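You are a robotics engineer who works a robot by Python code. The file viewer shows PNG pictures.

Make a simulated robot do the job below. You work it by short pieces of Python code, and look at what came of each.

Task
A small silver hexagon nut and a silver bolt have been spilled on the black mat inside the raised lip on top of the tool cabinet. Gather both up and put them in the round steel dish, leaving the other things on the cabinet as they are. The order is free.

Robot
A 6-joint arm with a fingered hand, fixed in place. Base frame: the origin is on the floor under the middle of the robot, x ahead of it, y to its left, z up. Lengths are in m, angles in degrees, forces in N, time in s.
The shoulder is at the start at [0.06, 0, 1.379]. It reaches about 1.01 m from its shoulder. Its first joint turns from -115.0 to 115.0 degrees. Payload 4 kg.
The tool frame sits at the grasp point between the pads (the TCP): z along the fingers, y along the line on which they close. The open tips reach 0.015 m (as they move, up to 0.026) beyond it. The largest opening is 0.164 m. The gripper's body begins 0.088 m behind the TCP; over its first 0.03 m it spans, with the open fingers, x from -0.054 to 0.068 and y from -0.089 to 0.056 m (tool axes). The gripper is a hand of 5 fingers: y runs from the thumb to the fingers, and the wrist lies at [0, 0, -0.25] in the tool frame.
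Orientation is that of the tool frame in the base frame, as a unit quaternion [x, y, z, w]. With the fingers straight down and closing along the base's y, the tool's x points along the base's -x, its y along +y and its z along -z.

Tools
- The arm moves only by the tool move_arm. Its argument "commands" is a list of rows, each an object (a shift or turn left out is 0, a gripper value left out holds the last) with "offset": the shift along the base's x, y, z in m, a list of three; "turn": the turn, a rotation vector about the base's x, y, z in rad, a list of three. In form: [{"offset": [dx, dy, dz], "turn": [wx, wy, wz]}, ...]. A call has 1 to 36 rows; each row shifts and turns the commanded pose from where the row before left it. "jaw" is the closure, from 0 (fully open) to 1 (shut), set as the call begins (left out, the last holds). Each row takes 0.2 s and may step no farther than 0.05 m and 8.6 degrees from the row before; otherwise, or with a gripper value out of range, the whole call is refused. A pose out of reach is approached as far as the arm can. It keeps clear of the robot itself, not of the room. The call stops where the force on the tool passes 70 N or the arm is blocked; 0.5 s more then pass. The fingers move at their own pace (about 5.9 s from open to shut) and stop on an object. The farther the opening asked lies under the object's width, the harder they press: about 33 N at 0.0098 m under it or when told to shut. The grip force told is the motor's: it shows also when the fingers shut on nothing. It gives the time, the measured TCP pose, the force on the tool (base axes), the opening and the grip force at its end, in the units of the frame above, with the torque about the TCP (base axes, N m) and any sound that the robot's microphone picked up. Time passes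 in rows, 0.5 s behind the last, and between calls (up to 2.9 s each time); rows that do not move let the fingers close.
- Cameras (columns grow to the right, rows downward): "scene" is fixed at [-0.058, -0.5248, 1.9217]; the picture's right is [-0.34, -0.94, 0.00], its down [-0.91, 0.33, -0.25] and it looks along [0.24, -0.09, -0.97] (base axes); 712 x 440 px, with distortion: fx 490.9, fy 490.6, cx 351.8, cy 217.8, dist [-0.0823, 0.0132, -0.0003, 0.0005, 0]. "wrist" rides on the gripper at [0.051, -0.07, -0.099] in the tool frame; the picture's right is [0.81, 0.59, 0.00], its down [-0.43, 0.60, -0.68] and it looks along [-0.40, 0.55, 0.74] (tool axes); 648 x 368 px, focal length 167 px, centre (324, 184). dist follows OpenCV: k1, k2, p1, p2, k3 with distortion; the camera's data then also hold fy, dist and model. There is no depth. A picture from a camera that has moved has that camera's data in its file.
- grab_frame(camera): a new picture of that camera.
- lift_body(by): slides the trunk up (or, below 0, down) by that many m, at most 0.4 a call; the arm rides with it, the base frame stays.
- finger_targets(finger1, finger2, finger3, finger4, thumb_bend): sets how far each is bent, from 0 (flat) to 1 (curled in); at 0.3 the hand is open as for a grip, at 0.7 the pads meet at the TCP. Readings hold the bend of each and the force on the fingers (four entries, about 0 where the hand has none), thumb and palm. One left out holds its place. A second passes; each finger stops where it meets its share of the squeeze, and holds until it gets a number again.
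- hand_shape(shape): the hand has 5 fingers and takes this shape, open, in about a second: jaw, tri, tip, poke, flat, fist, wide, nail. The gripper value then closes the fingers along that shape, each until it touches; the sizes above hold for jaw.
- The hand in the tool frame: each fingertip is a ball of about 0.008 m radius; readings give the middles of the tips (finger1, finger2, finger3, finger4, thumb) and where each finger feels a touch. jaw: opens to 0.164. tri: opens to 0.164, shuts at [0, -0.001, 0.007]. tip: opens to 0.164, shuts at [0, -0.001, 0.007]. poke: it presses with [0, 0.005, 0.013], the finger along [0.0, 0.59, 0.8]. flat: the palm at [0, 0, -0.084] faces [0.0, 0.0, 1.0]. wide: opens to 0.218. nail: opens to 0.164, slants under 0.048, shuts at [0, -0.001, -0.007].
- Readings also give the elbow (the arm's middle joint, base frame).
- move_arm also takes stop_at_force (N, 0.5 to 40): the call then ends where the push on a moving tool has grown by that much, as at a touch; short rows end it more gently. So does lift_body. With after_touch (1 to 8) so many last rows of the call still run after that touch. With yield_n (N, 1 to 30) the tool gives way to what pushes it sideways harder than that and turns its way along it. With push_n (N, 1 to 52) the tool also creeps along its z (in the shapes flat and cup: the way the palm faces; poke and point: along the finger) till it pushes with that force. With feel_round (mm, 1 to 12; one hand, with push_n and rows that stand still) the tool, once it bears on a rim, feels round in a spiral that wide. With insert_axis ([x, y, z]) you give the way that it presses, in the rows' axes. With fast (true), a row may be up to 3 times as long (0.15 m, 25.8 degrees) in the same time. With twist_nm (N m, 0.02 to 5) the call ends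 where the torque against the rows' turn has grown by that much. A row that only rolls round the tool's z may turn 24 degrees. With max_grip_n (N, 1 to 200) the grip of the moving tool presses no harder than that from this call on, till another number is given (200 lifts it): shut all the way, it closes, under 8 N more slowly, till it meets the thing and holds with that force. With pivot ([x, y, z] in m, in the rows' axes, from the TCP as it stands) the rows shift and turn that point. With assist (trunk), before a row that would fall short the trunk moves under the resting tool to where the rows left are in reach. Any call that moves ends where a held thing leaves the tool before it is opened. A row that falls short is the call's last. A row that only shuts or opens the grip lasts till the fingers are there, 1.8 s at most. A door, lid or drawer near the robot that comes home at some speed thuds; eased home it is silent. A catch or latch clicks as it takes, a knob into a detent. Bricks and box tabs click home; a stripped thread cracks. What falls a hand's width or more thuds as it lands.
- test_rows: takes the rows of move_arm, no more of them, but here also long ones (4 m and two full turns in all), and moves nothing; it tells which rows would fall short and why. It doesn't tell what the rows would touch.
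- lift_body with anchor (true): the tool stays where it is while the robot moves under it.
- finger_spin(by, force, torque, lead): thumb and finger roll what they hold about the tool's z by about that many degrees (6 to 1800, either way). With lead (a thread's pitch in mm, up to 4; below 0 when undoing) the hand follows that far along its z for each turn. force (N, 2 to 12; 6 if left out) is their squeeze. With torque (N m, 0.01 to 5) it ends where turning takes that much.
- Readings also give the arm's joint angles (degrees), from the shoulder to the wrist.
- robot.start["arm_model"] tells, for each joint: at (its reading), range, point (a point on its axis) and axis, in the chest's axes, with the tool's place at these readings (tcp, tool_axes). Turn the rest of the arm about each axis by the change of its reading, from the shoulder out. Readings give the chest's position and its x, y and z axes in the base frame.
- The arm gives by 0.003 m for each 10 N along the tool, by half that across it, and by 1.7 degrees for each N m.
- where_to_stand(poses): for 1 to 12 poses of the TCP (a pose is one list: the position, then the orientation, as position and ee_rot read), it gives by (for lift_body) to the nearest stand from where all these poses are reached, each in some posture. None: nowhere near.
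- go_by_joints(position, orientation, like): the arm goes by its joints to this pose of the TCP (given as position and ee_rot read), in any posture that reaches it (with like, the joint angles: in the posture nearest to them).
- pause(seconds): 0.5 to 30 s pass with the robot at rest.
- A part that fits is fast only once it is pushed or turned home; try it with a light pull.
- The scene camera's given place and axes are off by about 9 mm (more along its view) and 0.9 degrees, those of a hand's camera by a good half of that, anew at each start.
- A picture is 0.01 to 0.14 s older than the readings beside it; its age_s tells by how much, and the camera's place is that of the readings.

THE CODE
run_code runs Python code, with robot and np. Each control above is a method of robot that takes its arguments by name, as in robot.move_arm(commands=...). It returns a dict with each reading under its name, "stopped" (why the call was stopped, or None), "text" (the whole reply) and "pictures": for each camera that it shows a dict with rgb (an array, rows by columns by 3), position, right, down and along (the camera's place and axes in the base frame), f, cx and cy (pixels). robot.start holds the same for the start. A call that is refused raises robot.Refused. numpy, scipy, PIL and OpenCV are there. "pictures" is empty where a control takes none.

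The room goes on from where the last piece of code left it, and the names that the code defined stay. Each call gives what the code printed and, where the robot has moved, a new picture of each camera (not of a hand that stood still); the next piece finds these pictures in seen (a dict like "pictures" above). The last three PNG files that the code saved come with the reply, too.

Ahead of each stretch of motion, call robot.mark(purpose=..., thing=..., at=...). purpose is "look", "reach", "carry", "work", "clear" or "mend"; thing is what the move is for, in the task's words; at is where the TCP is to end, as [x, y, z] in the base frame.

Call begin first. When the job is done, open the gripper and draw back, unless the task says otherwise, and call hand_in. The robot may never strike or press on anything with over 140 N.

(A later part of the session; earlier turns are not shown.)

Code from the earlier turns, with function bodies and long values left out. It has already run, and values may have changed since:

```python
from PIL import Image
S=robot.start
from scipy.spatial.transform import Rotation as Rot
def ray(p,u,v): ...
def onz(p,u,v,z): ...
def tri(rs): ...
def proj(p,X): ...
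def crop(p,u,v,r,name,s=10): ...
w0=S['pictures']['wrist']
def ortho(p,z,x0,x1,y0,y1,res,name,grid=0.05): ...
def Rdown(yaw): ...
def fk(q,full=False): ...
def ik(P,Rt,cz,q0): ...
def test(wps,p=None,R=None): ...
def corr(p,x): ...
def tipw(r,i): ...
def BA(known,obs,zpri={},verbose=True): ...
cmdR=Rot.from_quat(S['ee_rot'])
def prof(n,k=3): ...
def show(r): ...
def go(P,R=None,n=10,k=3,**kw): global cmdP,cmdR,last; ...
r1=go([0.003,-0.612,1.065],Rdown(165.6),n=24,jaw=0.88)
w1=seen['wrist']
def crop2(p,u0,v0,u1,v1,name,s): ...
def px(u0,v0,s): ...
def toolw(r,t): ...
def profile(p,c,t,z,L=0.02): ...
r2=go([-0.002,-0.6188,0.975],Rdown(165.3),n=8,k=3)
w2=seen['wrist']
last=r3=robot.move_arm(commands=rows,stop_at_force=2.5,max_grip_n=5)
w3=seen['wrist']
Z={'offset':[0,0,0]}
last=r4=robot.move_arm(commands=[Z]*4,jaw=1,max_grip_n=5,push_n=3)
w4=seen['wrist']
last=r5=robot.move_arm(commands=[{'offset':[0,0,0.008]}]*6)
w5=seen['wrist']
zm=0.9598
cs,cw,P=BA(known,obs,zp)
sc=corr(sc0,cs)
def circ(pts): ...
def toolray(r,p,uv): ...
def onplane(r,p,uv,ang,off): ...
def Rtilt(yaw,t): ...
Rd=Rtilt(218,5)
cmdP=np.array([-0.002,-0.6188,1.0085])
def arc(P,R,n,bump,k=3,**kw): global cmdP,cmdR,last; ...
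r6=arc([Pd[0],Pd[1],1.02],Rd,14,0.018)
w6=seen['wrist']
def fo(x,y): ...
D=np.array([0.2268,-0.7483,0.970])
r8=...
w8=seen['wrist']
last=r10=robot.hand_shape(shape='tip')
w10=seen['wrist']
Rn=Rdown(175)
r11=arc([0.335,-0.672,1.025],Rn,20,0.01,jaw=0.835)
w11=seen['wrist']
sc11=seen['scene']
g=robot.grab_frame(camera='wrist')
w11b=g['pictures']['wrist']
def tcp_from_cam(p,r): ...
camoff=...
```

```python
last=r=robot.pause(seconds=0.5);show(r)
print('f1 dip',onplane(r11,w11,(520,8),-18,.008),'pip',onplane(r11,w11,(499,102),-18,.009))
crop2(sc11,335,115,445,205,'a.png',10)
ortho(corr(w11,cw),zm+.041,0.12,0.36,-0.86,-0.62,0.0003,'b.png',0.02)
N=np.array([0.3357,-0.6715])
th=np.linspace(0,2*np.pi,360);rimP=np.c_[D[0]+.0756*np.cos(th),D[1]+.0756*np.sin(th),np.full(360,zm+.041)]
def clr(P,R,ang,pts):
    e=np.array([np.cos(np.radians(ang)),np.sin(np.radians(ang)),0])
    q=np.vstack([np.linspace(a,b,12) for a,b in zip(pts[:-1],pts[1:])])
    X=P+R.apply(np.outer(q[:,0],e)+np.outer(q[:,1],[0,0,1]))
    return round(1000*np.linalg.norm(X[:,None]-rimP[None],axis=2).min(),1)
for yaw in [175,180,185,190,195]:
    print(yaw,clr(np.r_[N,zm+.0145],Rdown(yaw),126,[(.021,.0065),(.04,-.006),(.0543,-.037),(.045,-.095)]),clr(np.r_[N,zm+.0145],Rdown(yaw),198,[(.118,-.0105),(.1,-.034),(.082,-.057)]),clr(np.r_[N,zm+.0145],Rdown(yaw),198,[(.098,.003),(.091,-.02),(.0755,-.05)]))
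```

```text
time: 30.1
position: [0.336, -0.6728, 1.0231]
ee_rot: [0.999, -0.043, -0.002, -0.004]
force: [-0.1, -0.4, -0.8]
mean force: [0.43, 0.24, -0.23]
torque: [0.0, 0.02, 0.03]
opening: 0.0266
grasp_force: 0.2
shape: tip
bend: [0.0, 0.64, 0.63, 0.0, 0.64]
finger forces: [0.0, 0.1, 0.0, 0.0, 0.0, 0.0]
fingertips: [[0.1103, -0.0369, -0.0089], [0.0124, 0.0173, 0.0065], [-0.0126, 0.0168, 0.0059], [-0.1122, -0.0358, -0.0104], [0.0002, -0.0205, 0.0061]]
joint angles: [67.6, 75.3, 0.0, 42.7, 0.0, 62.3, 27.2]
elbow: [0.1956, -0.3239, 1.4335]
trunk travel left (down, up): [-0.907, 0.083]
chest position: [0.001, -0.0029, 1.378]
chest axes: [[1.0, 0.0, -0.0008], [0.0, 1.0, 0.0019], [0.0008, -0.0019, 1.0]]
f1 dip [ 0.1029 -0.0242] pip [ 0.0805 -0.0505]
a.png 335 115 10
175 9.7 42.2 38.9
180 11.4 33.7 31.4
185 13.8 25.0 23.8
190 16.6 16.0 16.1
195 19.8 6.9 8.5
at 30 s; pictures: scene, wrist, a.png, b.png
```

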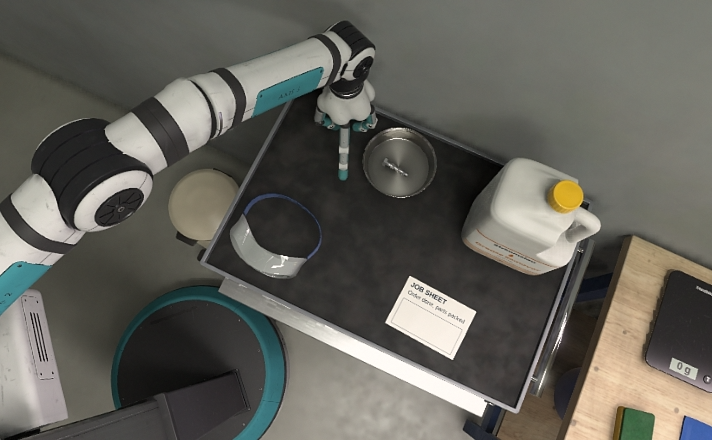

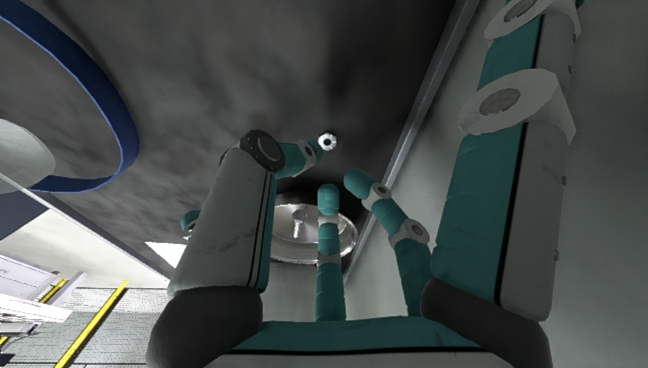

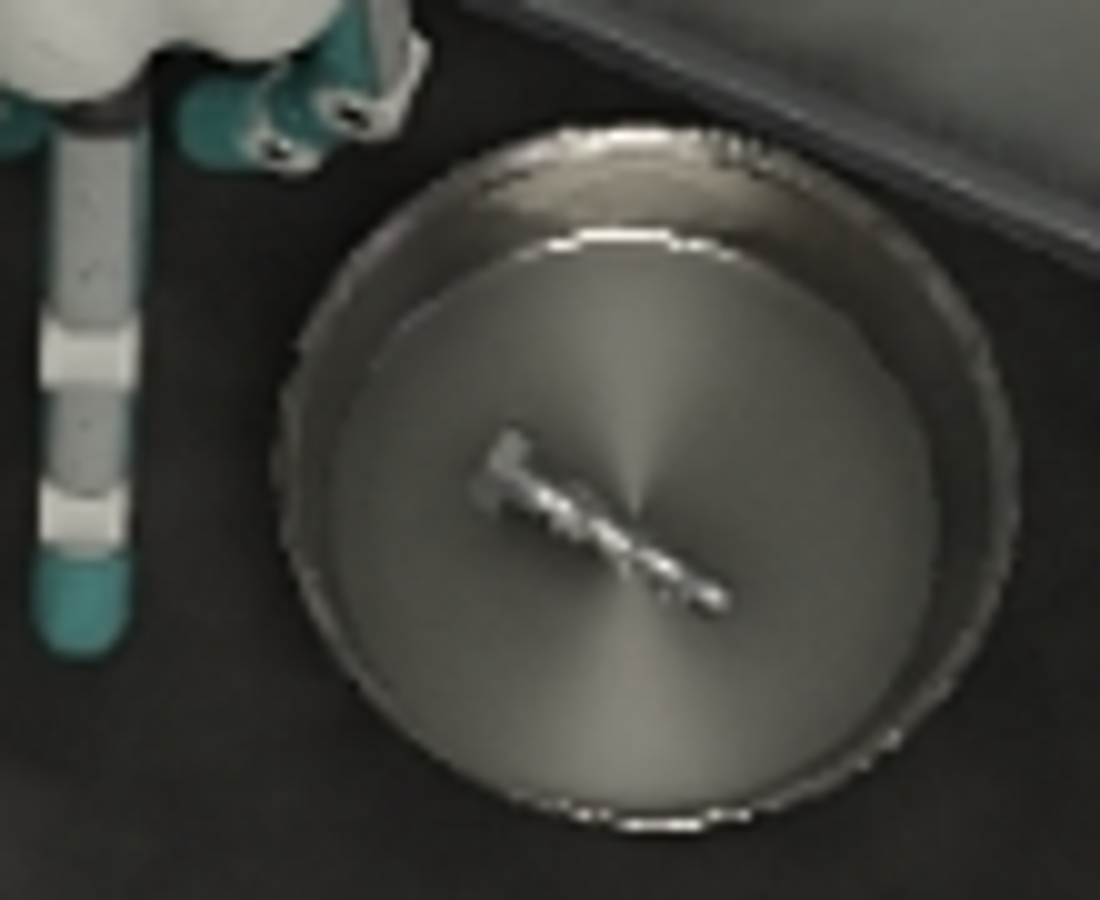

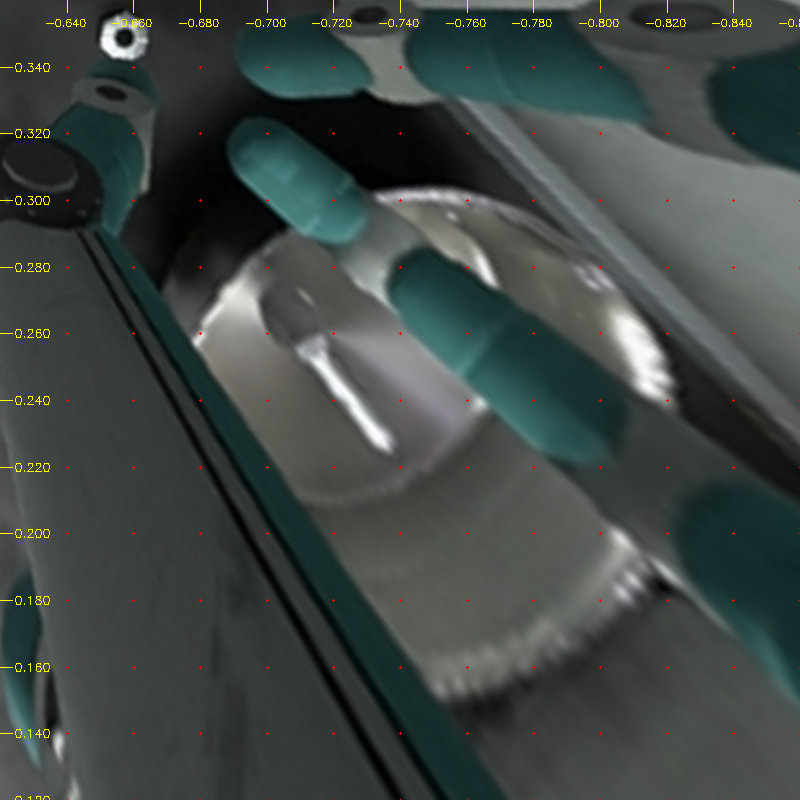

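```python
robot.mark(purpose='reach',thing='silver hexagon nut',at=[0.3355,-0.6715,0.974])
Rn=Rdown(184)
r12=go([0.335,-0.671,0.987],Rn,n=6,k=2)
```

```text
time: 31.6
position: [0.3366, -0.671, 0.9843]
ee_rot: [0.999, 0.033, -0.003, -0.002]
force: [-0.3, -0.6, -0.3]
torque: [0.01, -0.01, -0.02]
opening: 0.0266
grasp_force: 0.0
shape: tip
bend: [0.0, 0.64, 0.63, 0.0, 0.64]
finger forces: [0.1, 0.0, 0.1, 0.0, 0.0, 0.0]
fingertips: [[0.1103, -0.0369, -0.0089], [0.0124, 0.0173, 0.0065], [-0.0126, 0.0168, 0.0059], [-0.1122, -0.0358, -0.0104], [0.0002, -0.0205, 0.0061]]
joint angles: [67.6, 80.0, 0.0, 39.5, -0.1, 60.7, 18.7]
elbow: [0.1937, -0.3285, 1.4032]
joints allow a turn about the tool's z of: [150.0, -190.0]
trunk travel left (down, up): [-0.907, 0.083]
chest position: [0.001, -0.0029, 1.378]
chest axes: [[1.0, 0.0, -0.0008], [0.0, 1.0, 0.0019], [0.0008, -0.0019, 1.0]]
at 32 s; pictures: scene, wrist
```

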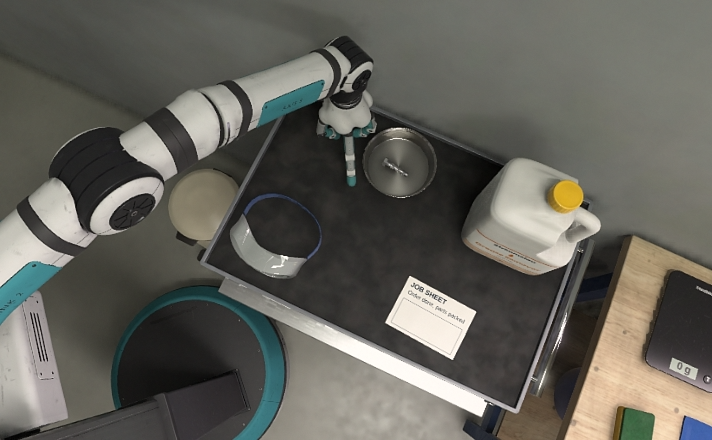

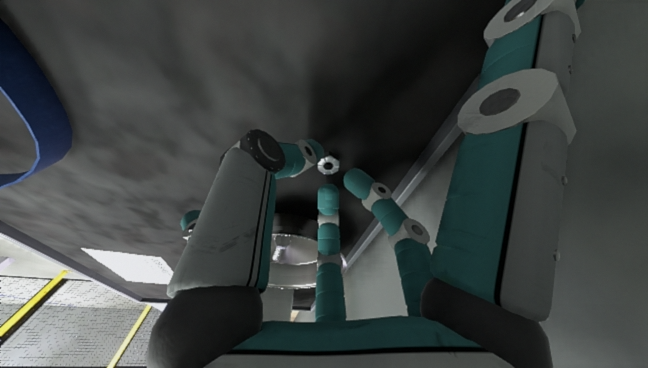

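```python
w12=seen['wrist'];sc12=seen['scene']
crop2(w12,280,120,400,230,'a.png',8)
ortho(corr(w12,cw),zm+.008,0.305,0.365,-0.70,-0.64,0.00008,'b.png',0.01)
print(tcp_from_cam(w12,r12))
crop2(sc12,310,95,445,205,'c.png',8)
```

```text
a.png 280 120 8
[ 0.3376 -0.6717  0.9856]
c.png 310 95 8
at 32 s; pictures: a.png, b.png, c.png
```

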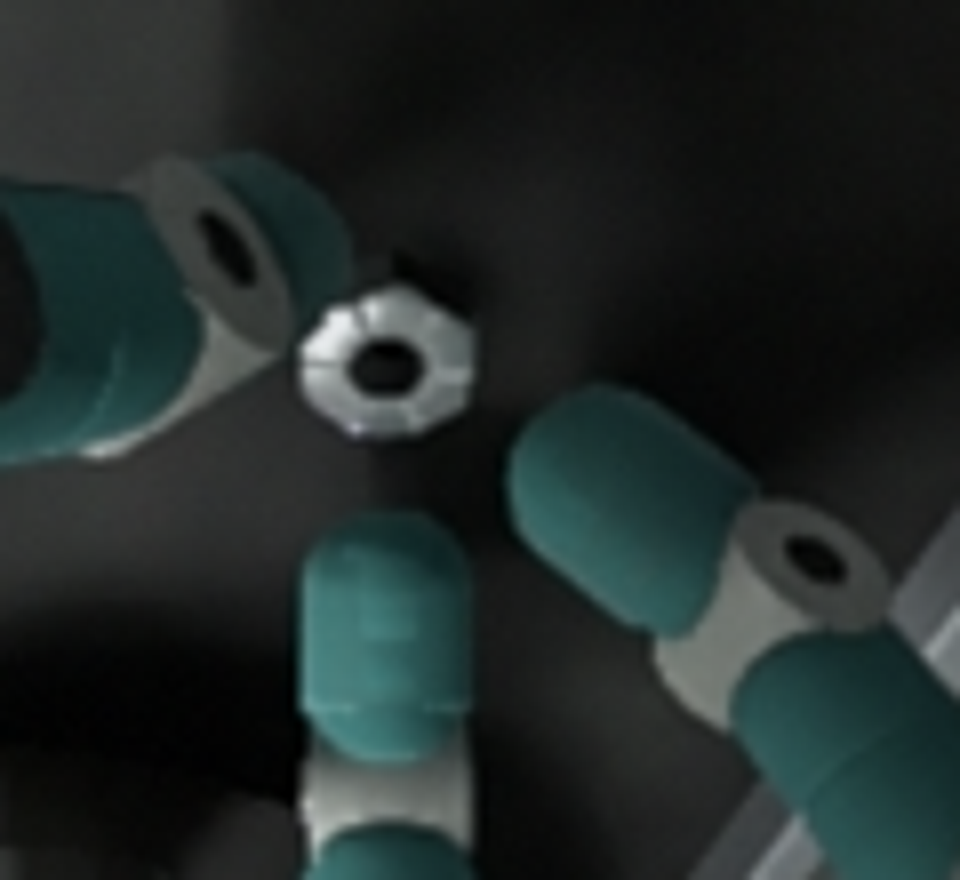

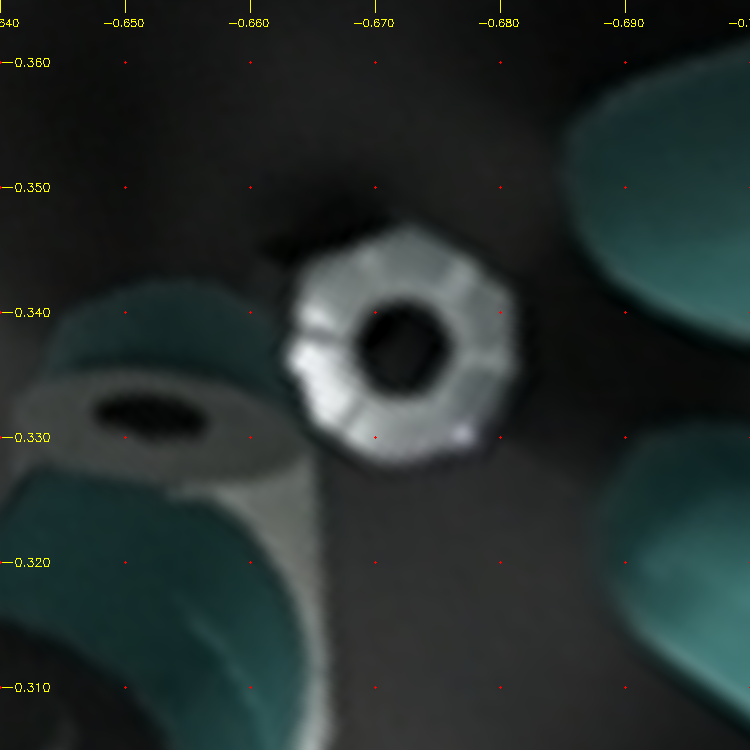

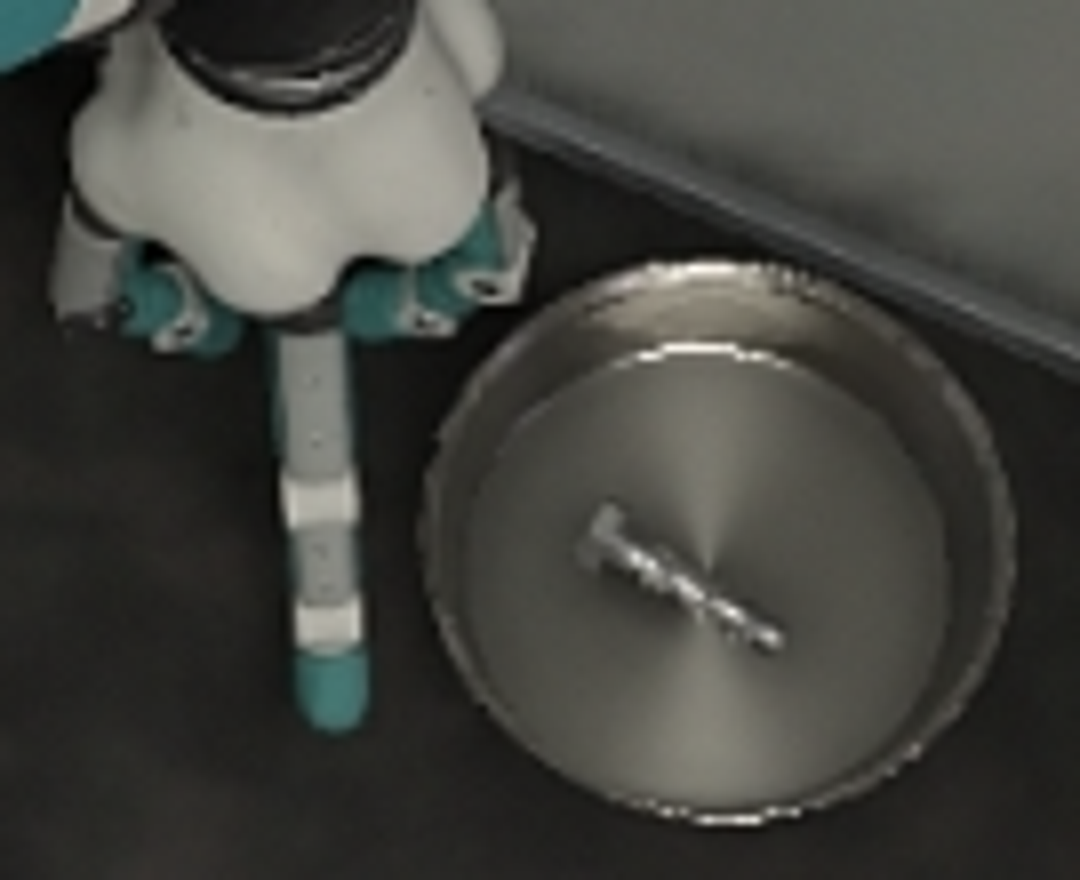

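```python
rows=[{'offset':[0,0,-0.003]}]*2+[{'offset':[0,0,-0.002]}]*5
last=r13=robot.move_arm(commands=rows,stop_at_force=2.5);show(r13)
tt=[t for t in r13.get('touch',[]) if isinstance(t,(list,tuple,np.ndarray))]
print(tt)
if r13['stopped'] and r13['position'][2]<0.9765 and all(t[2]>0.010 for t in tt):
    last=r14=robot.move_arm(commands=[Z]*4,jaw=1,max_grip_n=5,push_n=3);show(r14)
```

```text
time: 33.3
position: [0.3363, -0.6708, 0.9768]
ee_rot: [0.999, 0.033, -0.003, -0.002]
force: [-0.3, 0.2, 1.2]
torque: [0.01, 0.0, -0.03]
opening: 0.0273
grasp_force: 0.1
shape: tip
bend: [0.0, 0.63, 0.64, 0.0, 0.64]
finger forces: [0.0, 0.1, 0.1, 0.0, 0.8, 0.1]
fingertips: [[0.1103, -0.0369, -0.0089], [0.0126, 0.0169, 0.006], [-0.0126, 0.0168, 0.0059], [-0.1122, -0.0358, -0.0104], [0.0002, -0.0205, 0.0061]]
touch: [-, -, -, -, [0.0012, -0.0222, 0.0157]]
joint angles: [67.6, 81.1, 0.0, 38.7, -0.1, 60.4, 18.7]
elbow: [0.1955, -0.3269, 1.3956]
joints allow a turn about the tool's z of: [150.0, -190.0]
trunk travel left (down, up): [-0.907, 0.083]
chest position: [0.0009, -0.0027, 1.3779]
chest axes: [[1.0, 0.0, -0.0007], [0.0, 1.0, 0.0018], [0.0007, -0.0018, 1.0]]
stopped in row 6: the force on the tool changed by as much as was asked; the commanded pose now lies on the row's line, as far along as the tool got
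[[0.0012, -0.0222, 0.0157]]
at 33 s; pictures: scene, wrist
```

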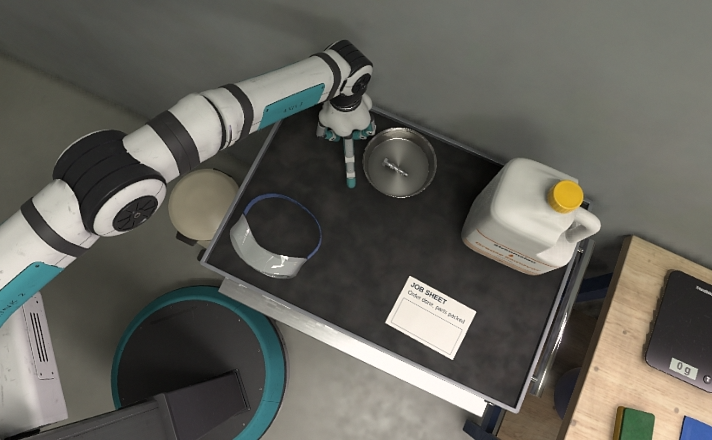

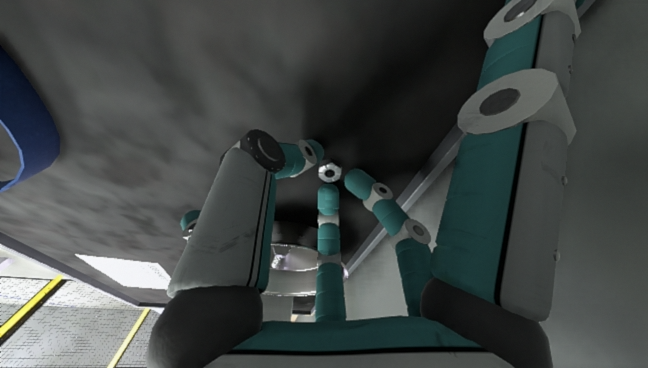

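```python
r=robot.move_arm(commands=[Z]*2,push_n=3);show(r)
last=r14=robot.move_arm(commands=[Z]*3,jaw=1,max_grip_n=5,push_n=3);show(r14)
```

```text
time: 33.9
position: [0.3365, -0.671, 0.9767]
ee_rot: [0.999, 0.033, -0.003, -0.002]
force: [-1.3, 0.0, 3.3]
mean force: [-0.28, -0.02, 1.66]
torque: [0.0, 0.03, 0.03]
opening: 0.0284
grasp_force: 0.0
shape: tip
bend: [0.0, 0.64, 0.64, 0.0, 0.63]
finger forces: [0.0, 0.4, 0.9, 0.0, 1.3, 0.0]
fingertips: [[0.1103, -0.0369, -0.0089], [0.0126, 0.0169, 0.006], [-0.0126, 0.0168, 0.0059], [-0.1122, -0.0358, -0.0104], [-0.0001, -0.022, 0.0054]]
touch: [-, [0.0111, 0.016, 0.0154], [-0.0091, 0.0183, 0.0148], -, [0.0011, -0.0227, 0.0157]]
joint angles: [67.6, 81.2, 0.0, 38.6, -0.1, 60.4, 18.7]
elbow: [0.1959, -0.3287, 1.3947]
joints allow a turn about the tool's z of: [150.0, -190.0]
trunk travel left (down, up): [-0.907, 0.083]
chest position: [0.0007, -0.0026, 1.378]
chest axes: [[1.0, 0.0, -0.0006], [0.0, 1.0, 0.0016], [0.0006, -0.0016, 1.0]]
time: 35.5
position: [0.3363, -0.671, 0.9767]
ee_rot: [0.999, 0.033, -0.003, -0.001]
force: [0.4, -0.6, 2.6]
mean force: [-0.44, -0.44, 2.93]
torque: [-0.04, 0.03, 0.01]
opening: 0.0147
grasp_force: 5.0
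shape: tip
bend: [0.17, 0.67, 0.67, 0.15, 0.67]
finger forces: [0.1, 1.9, 5.4, 0.1, 4.5, 0.0]
fingertips: [[0.0991, -0.032, 0.0014], [0.0098, 0.0115, 0.0058], [-0.008, 0.0129, 0.006], [-0.102, -0.0325, -0.0021], [-0.0002, -0.0142, 0.0064]]
touch: [-, [0.0044, 0.0079, 0.0069], [-0.0069, 0.0081, 0.0098], -, [-0.0001, -0.0079, 0.0085]]
joint angles: [67.6, 81.1, 0.0, 38.8, -0.1, 60.3, 18.7]
elbow: [0.1927, -0.3258, 1.3944]
joints allow a turn about the tool's z of: [150.0, -190.0]
trunk travel left (down, up): [-0.907, 0.083]
chest position: [0.0009, -0.0027, 1.378]
chest axes: [[1.0, 0.0, -0.0007], [0.0, 1.0, 0.0017], [0.0007, -0.0017, 1.0]]
at 36 s; pictures: scene, wrist
```

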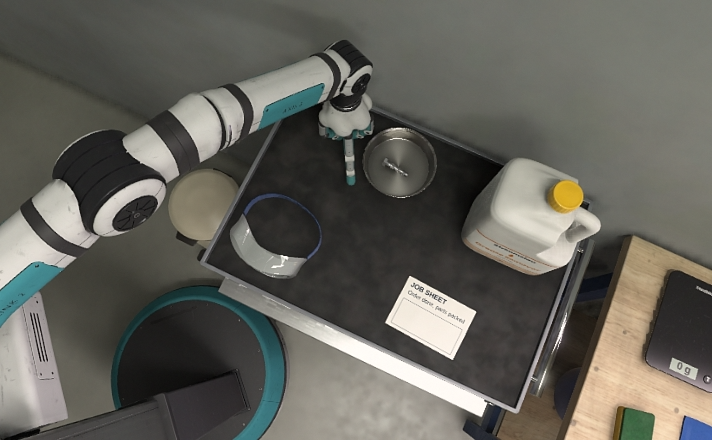

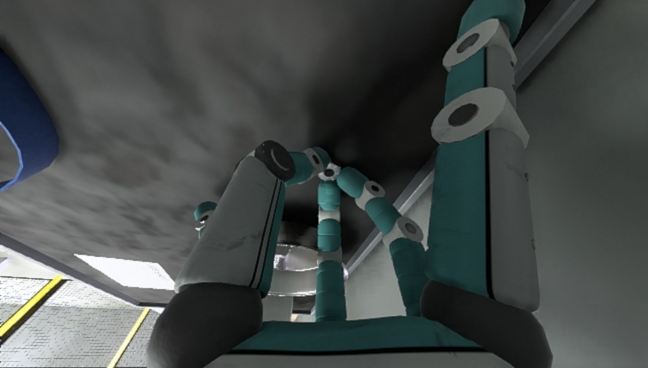

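```python
w14=seen['wrist']
robot.mark(purpose='carry',thing='silver hexagon nut',at=[0.336,-0.671,1.032])
last=r15=robot.move_arm(commands=[{'offset':[0,0,0.008]}]*7);show(r15)
```

```text
time: 37.0
position: [0.3365, -0.6711, 1.0211]
ee_rot: [0.999, 0.033, -0.003, -0.001]
force: [-0.9, 0.1, 0.5]
torque: [0.0, 0.02, 0.0]
opening: 0.008
grasp_force: 0.0
shape: tip
bend: [0.08, 0.67, 0.68, 0.09, 0.68]
finger forces: [0.0, 0.1, 0.0, 0.1, 0.0, 0.0]
fingertips: [[0.1078, -0.0352, -0.0069], [0.0075, 0.0111, 0.0069], [-0.0079, 0.0099, 0.0078], [-0.1095, -0.0358, -0.0077], [-0.0006, -0.0115, 0.0057]]
joint angles: [67.5, 75.1, 0.0, 43.5, -0.1, 61.6, 18.7]
elbow: [0.1935, -0.3241, 1.432]
joints allow a turn about the tool's z of: [150.0, -190.0]
trunk travel left (down, up): [-0.907, 0.083]
chest position: [0.0009, -0.0028, 1.378]
chest axes: [[1.0, 0.0, -0.0007], [0.0, 1.0, 0.0018], [0.0007, -0.0018, 1.0]]
stopped in row 6: the held thing left the tool; the commanded pose is now the measured one
at 37 s; pictures: scene, wrist
```

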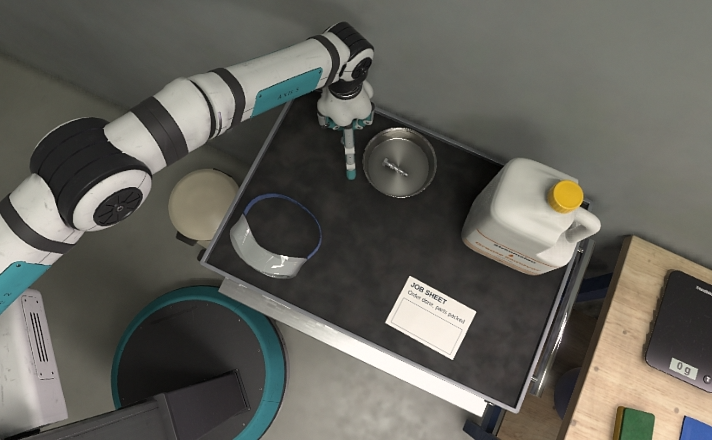

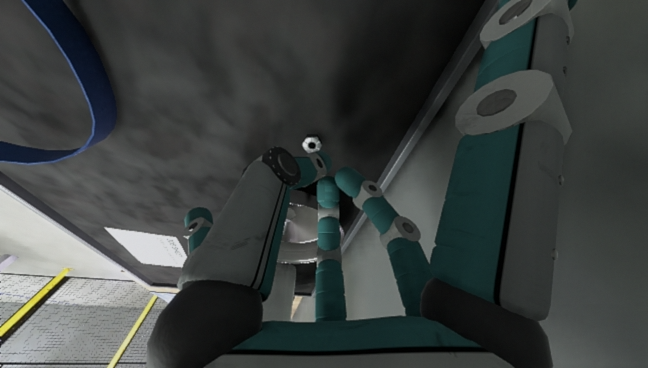

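```python
w15=seen['wrist'];sc15=seen['scene']
w15b=robot.grab_frame(camera='wrist')['pictures']['wrist']
crop2(w15b,280,120,400,230,'a.png',8)
ortho(corr(w15,cw),zm+.008,0.295,0.355,-0.69,-0.63,0.00008,'b.png',0.01)
ortho(corr(w15b,cw),zm+.008,0.295,0.355,-0.69,-0.63,0.00008,'c.png',0.01)
print(tcp_from_cam(w15,r15),tcp_from_cam(w15b,r15))
```

```text
a.png 280 120 8
[ 0.3366 -0.67    1.0212] [ 0.3366 -0.67    1.0212]
at 37 s; pictures: a.png, b.png, c.png
```

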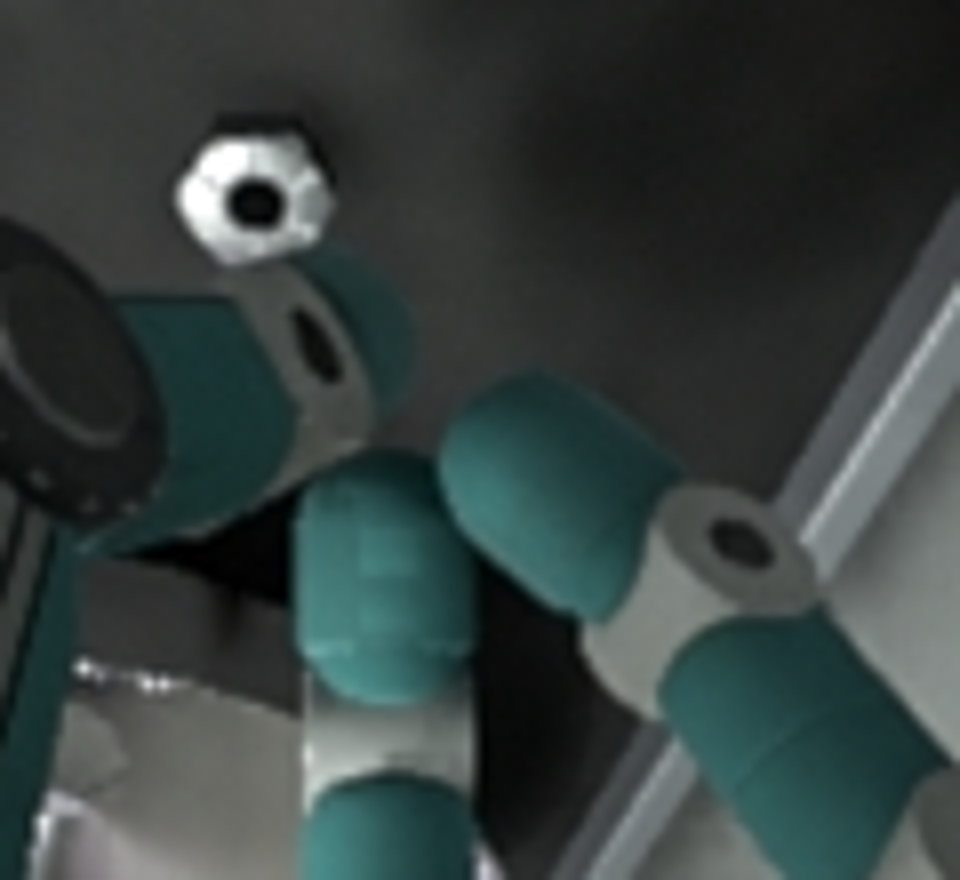

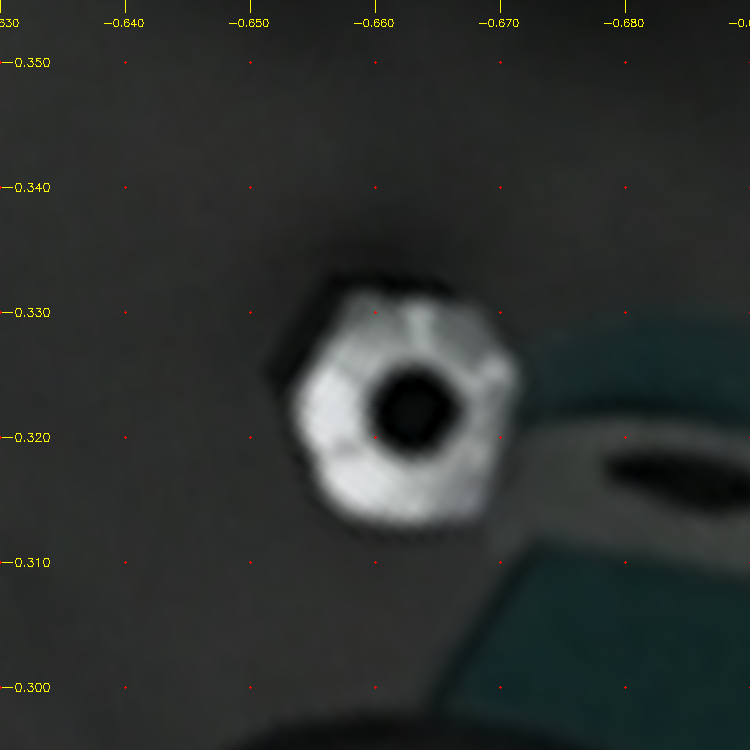

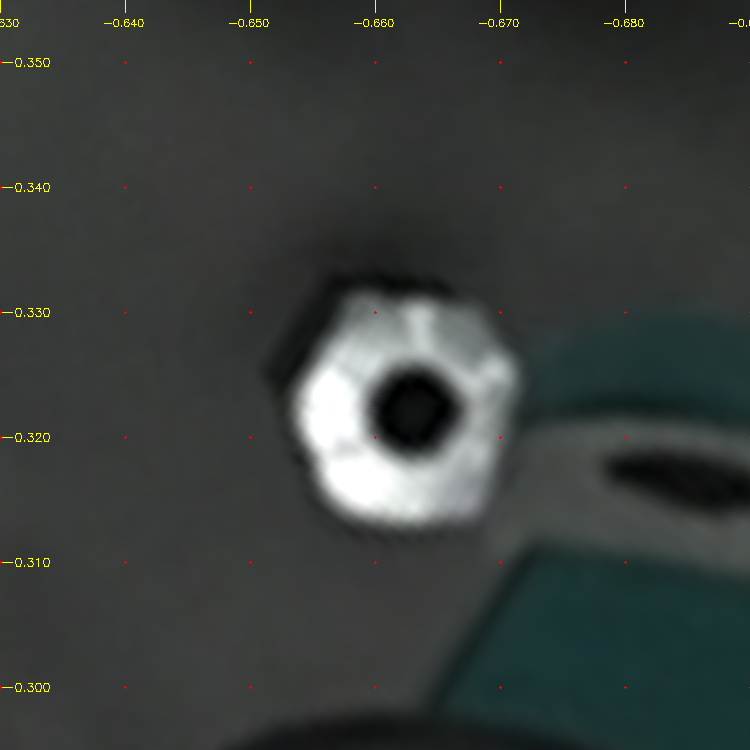

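```python
N=np.array([0.3218,-0.6635])
D=np.array([0.2262,-0.7478,0.970]);rimP=np.c_[D[0]+.0756*np.cos(th),D[1]+.0756*np.sin(th),np.full(360,zm+.041)]
C=np.array([0.480,-0.628]);eL=np.array([0.716,0.698]);eB=np.array([0.698,-0.716])
flat=[(.118,-.0105),(.1,-.034),(.082,-.057)]
def rep(N,yaw,shape):
    R=Rdown(yaw);P=np.r_[N,zm+(.016 if shape=='tip' else .0005)]
    f=[(.021,.0065),(.04,-.006),(.0543,-.037),(.045,-.095)] if shape=='tip' else [(.021,-.007),(.0415,-.015),(.061,-.043),(.045,-.095)]
    t=[(.021,.0065),(.033,-.009),(.0564,-.042),(.045,-.095)] if shape=='tip' else [(.021,-.007),(.042,-.018),(.063,-.049),(.045,-.095)]
    tips=[P+R.apply([s*.1125,-.0365,-.01]) for s in(1,-1)]
    lip=min(min((C-q[:2])@eL,(C-q[:2])@eB) for q in tips)
    return dict(f2=clr(P,R,54,f)-9.5,f3=clr(P,R,126,f)-9.5,f4=clr(P,R,198,flat)-9,th=clr(P,R,270,t)-12,lip=lip*1000-8)
fmt=lambda d:' '.join('%s %.1f'%kv for kv in d.items())
for yaw in [190,194,198,202]: print('tip here',yaw,fmt(rep(N,yaw,'tip')))
for yaw in [196,199,202,275,280]: print('nail here',yaw,fmt(rep(N,yaw,'nail')))
for N2 in [np.array([0.322,-0.628]),np.array([0.314,-0.62])]:
  for yaw in [150,160,170,180]: print('nail',N2,yaw,fmt(rep(N2,yaw,'nail')))
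ortho(sc,zm+.010,0.1,0.52,-0.85,-0.43,0.0005,'c.png',0.02);
```

```text
tip here 190 f2 53.6 f3 -1.1 f4 14.8 th 59.3 lip 16.5
tip here 194 f2 55.2 f3 0.9 f4 7.7 th 58.2 lip 14.5
tip here 198 f2 56.5 f3 3.3 f4 0.4 th 56.9 lip 13.0
tip here 202 f2 57.7 f3 5.9 f4 -6.9 th 55.5 lip 12.1
nail here 196 f2 56.9 f3 -4.9 f4 3.0 th 58.6 lip 13.7
nail here 199 f2 57.8 f3 -2.6 f4 -1.9 th 57.8 lip 12.7
nail here 202 f2 58.7 f3 -0.1 f4 -6.9 th 57.0 lip 12.1
nail here 275 f2 70.7 f3 59.0 f4 -7.9 th 0.0 lip 13.0
nail here 280 f2 70.6 f3 60.4 f4 -1.6 th -4.2 lip 4.6
nail [ 0.322 -0.628] 150 f2 33.0 f3 18.1 f4 101.9 th 92.1 lip 3.9
nail [ 0.322 -0.628] 160 f2 43.1 f3 11.9 f4 89.9 th 91.4 lip 16.8
nail [ 0.322 -0.628] 170 f2 53.7 f3 8.3 f4 77.0 th 90.2 lip 9.8
nail [ 0.322 -0.628] 180 f2 63.8 f3 7.6 f4 63.3 th 88.5 lip -0.9
nail [ 0.314 -0.62 ] 150 f2 30.6 f3 22.9 f4 108.2 th 93.8 lip 15.2
nail [ 0.314 -0.62 ] 160 f2 40.4 f3 15.8 f4 96.5 th 93.3 lip 23.6
nail [ 0.314 -0.62 ] 170 f2 50.8 f3 11.1 f4 83.9 th 92.3 lip 10.0
nail [ 0.314 -0.62 ] 180 f2 61.2 f3 9.2 f4 70.6 th 90.8 lip -0.8
at 37 s; pictures: c.png
```

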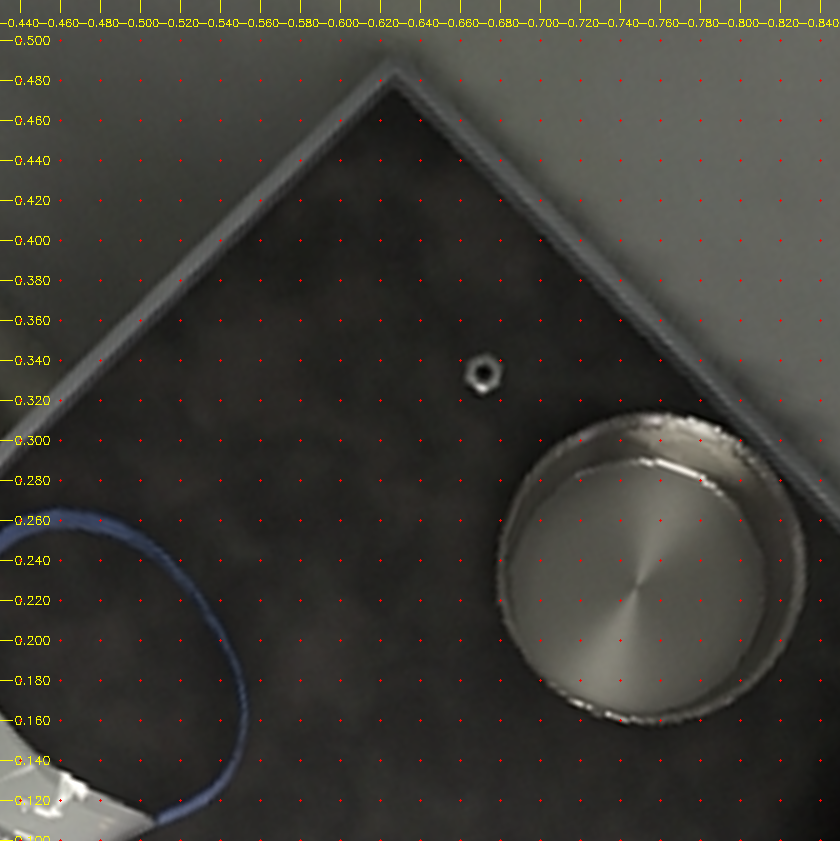

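```python
def path(wps,**kw):
    global cmdP,cmdR,last
    rows=[];p=cmdP;R=cmdR
    for P_,R_ in wps:
        rows.append({'offset':[float(a) for a in np.array(P_)-p],'turn':[float(a) for a in (R_*R.inv()).as_rotvec()]});p=np.array(P_,float);R=R_
    last=robot.move_arm(commands=rows,**kw);cmdP=p;cmdR=R;show(last);return last
robot.mark(purpose='mend',thing='silver hexagon nut',at=[float(N[0]),float(N[1]),0.977])
cmdP=np.array([0.3366,-0.6702,1.0212]);cmdR=Rot.from_quat(r15['ee_rot'])
N=np.array([0.3215,-0.663])
p0=cmdP.copy();y0=183.8
wps=[(np.r_[p0[:2]+(N-p0[:2])*s,z],Rdown(y0+(196-y0)*s)) for s,z in [(.2,1.020),(.55,1.017),(.85,1.012),(1,1.005),(1,.997),(1,.990),(1,.986)]]
r16=path(wps,jaw=0.84)
```

```text
time: 38.8
position: [0.3228, -0.6626, 0.9867]
ee_rot: [0.99, 0.14, 0.001, -0.003]
force: [-0.8, -0.4, 0.9]
torque: [-0.01, 0.03, -0.02]
opening: 0.0255
grasp_force: 0.0
shape: tip
bend: [0.0, 0.64, 0.64, 0.0, 0.64]
finger forces: [0.0, 0.1, 0.1, 0.1, 0.1, 0.0]
fingertips: [[0.1112, -0.036, -0.0096], [0.0126, 0.0178, 0.0059], [-0.0124, 0.0167, 0.0073], [-0.1124, -0.0371, -0.0104], [0.0003, -0.0213, 0.0073]]
joint angles: [68.4, 76.2, 0.0, 46.9, 0.2, 57.2, 5.4]
elbow: [0.1878, -0.3295, 1.4262]
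joints allow a turn about the tool's z of: [160.0, -170.0]
trunk travel left (down, up): [-0.907, 0.083]
chest position: [0.0009, -0.0029, 1.378]
chest axes: [[1.0, 0.0, -0.0007], [0.0, 1.0, 0.0019], [0.0007, -0.0019, 1.0]]
at 39 s; pictures: scene, wrist
```

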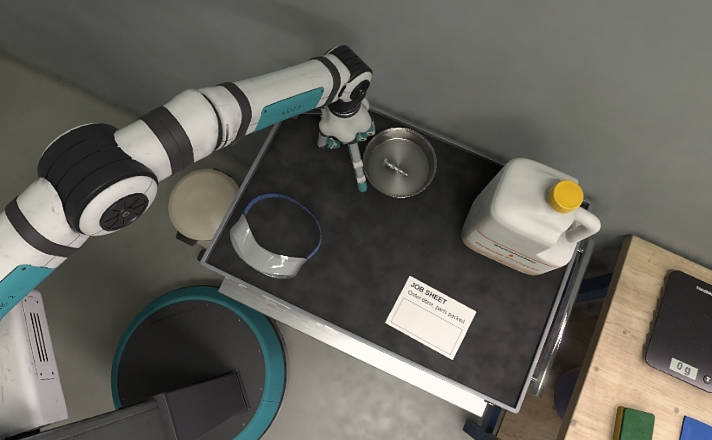

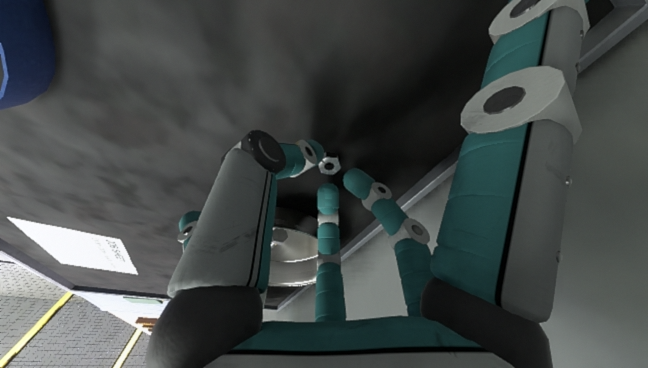

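```python
w16=seen['wrist'];sc16=seen['scene']
ortho(corr(w16,cw),zm+.008,0.295,0.355,-0.69,-0.63,0.00008,'b.png',0.01)
print(tcp_from_cam(w16,r16))
crop2(sc16,310,95,445,205,'c.png',8)
```

```text
[ 0.322  -0.6632  0.9855]
c.png 310 95 8
at 39 s; pictures: b.png, c.png
```

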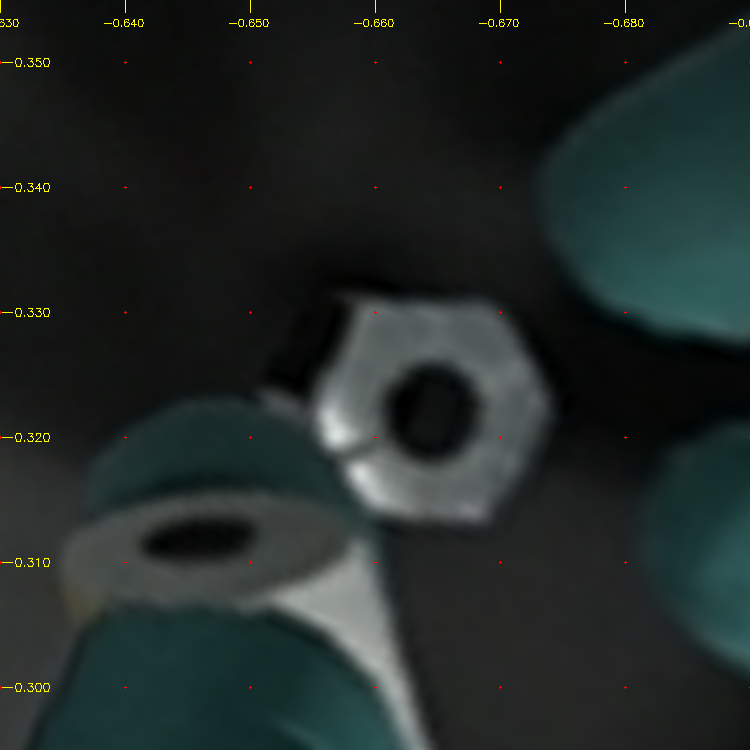

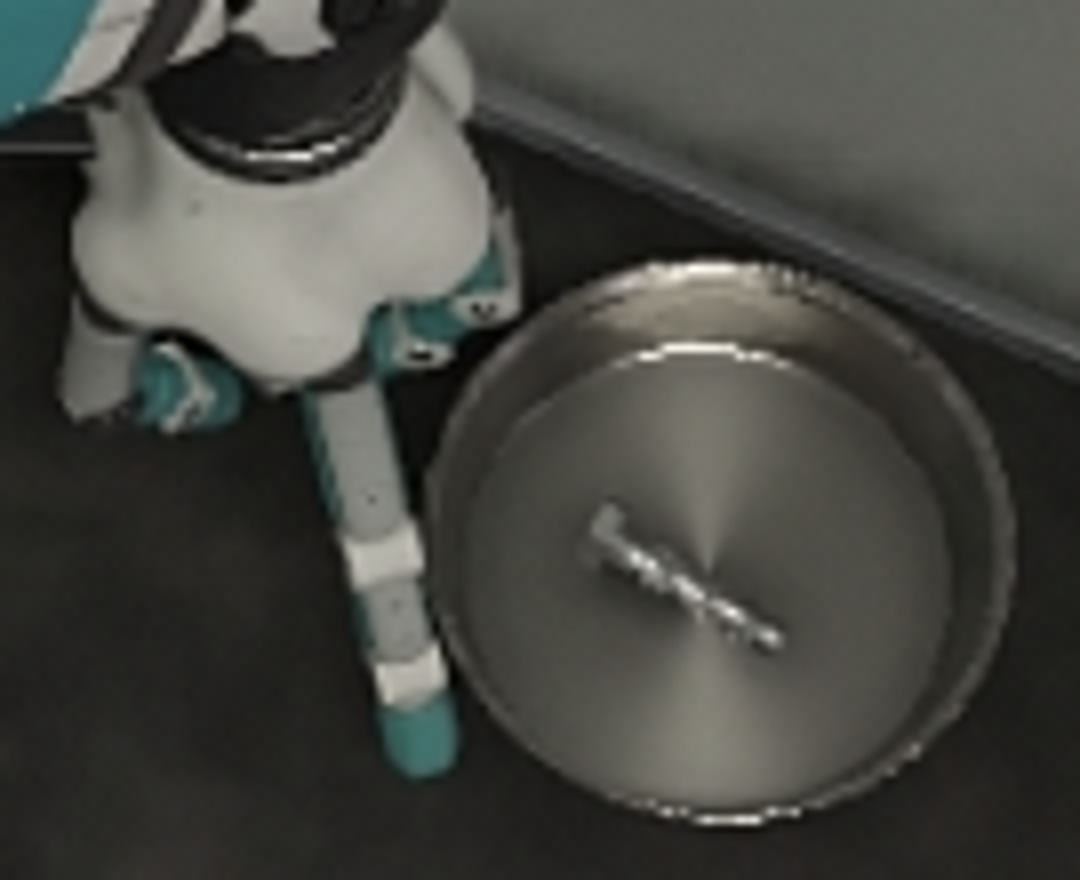

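```python
rows=[{'offset':[0,-0.0003,-0.003]}]*2+[{'offset':[0,0,-0.002]}]*4
last=r17=robot.move_arm(commands=rows,stop_at_force=2.5);show(r17)
tt=[t for t in r17.get('touch',[]) if isinstance(t,(list,tuple,np.ndarray))]
if r17['stopped'] and r17['position'][2]<0.979 and all(t[2]>0.010 for t in tt):
    last=r18=robot.move_arm(commands=[Z]*2,jaw=0.925,max_grip_n=3);show(r18)
```

```text
time: 40.6
position: [0.3212, -0.6644, 0.9753]
ee_rot: [0.99, 0.14, 0.001, -0.003]
force: [-0.7, 0.5, 1.2]
torque: [-0.01, 0.01, 0.04]
opening: 0.0265
grasp_force: 0.0
shape: tip
bend: [0.0, 0.64, 0.64, 0.0, 0.64]
finger forces: [0.1, 0.0, 0.1, 0.0, 0.9, 0.0]
fingertips: [[0.1112, -0.036, -0.0096], [0.0126, 0.0178, 0.0059], [-0.0123, 0.0175, 0.0058], [-0.1124, -0.0371, -0.0104], [0.0003, -0.0213, 0.0073]]
touch: [-, -, -, -, [-0.0008, -0.0221, 0.016]]
joint angles: [68.5, 78.0, 0.0, 45.0, 0.2, 57.4, 5.3]
elbow: [0.1897, -0.3279, 1.4132]
joints allow a turn about the tool's z of: [160.0, -170.0]
trunk travel left (down, up): [-0.907, 0.083]
chest position: [0.0008, -0.0028, 1.378]
chest axes: [[1.0, 0.0, -0.0007], [0.0, 1.0, 0.0018], [0.0007, -0.0018, 1.0]]
stopped in row 6: the force on the tool changed by as much as was asked; the commanded pose now lies on the row's line, as far along as the tool got
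time: 41.9
position: [0.3216, -0.6646, 0.9752]
ee_rot: [0.99, 0.14, 0.001, -0.003]
force: [0.0, 0.9, 0.4]
mean force: [-0.04, 0.02, 0.86]
torque: [0.02, 0.0, 0.0]
opening: 0.0161
grasp_force: 2.8
shape: tip
bend: [0.11, 0.66, 0.67, 0.11, 0.66]
finger forces: [0.1, 2.5, 0.7, 0.0, 2.2, 0.2]
fingertips: [[0.1063, -0.0345, -0.0052], [0.0089, 0.0124, 0.006], [-0.0092, 0.0115, 0.0067], [-0.1074, -0.0346, -0.0053], [-0.0001, -0.0146, 0.0062]]
touch: [-, [0.0073, 0.0087, 0.0097], [-0.0038, 0.0082, 0.0074], -, [0.0013, -0.0078, 0.0068]]
joint angles: [68.5, 77.7, 0.0, 45.5, 0.2, 57.1, 5.3]
elbow: [0.1899, -0.3302, 1.417]
joints allow a turn about the tool's z of: [160.0, -170.0]
trunk travel left (down, up): [-0.907, 0.083]
chest position: [0.0008, -0.0027, 1.378]
chest axes: [[1.0, 0.0, -0.0006], [0.0, 1.0, 0.0017], [0.0006, -0.0017, 1.0]]
at 42 s; pictures: scene, wrist
```

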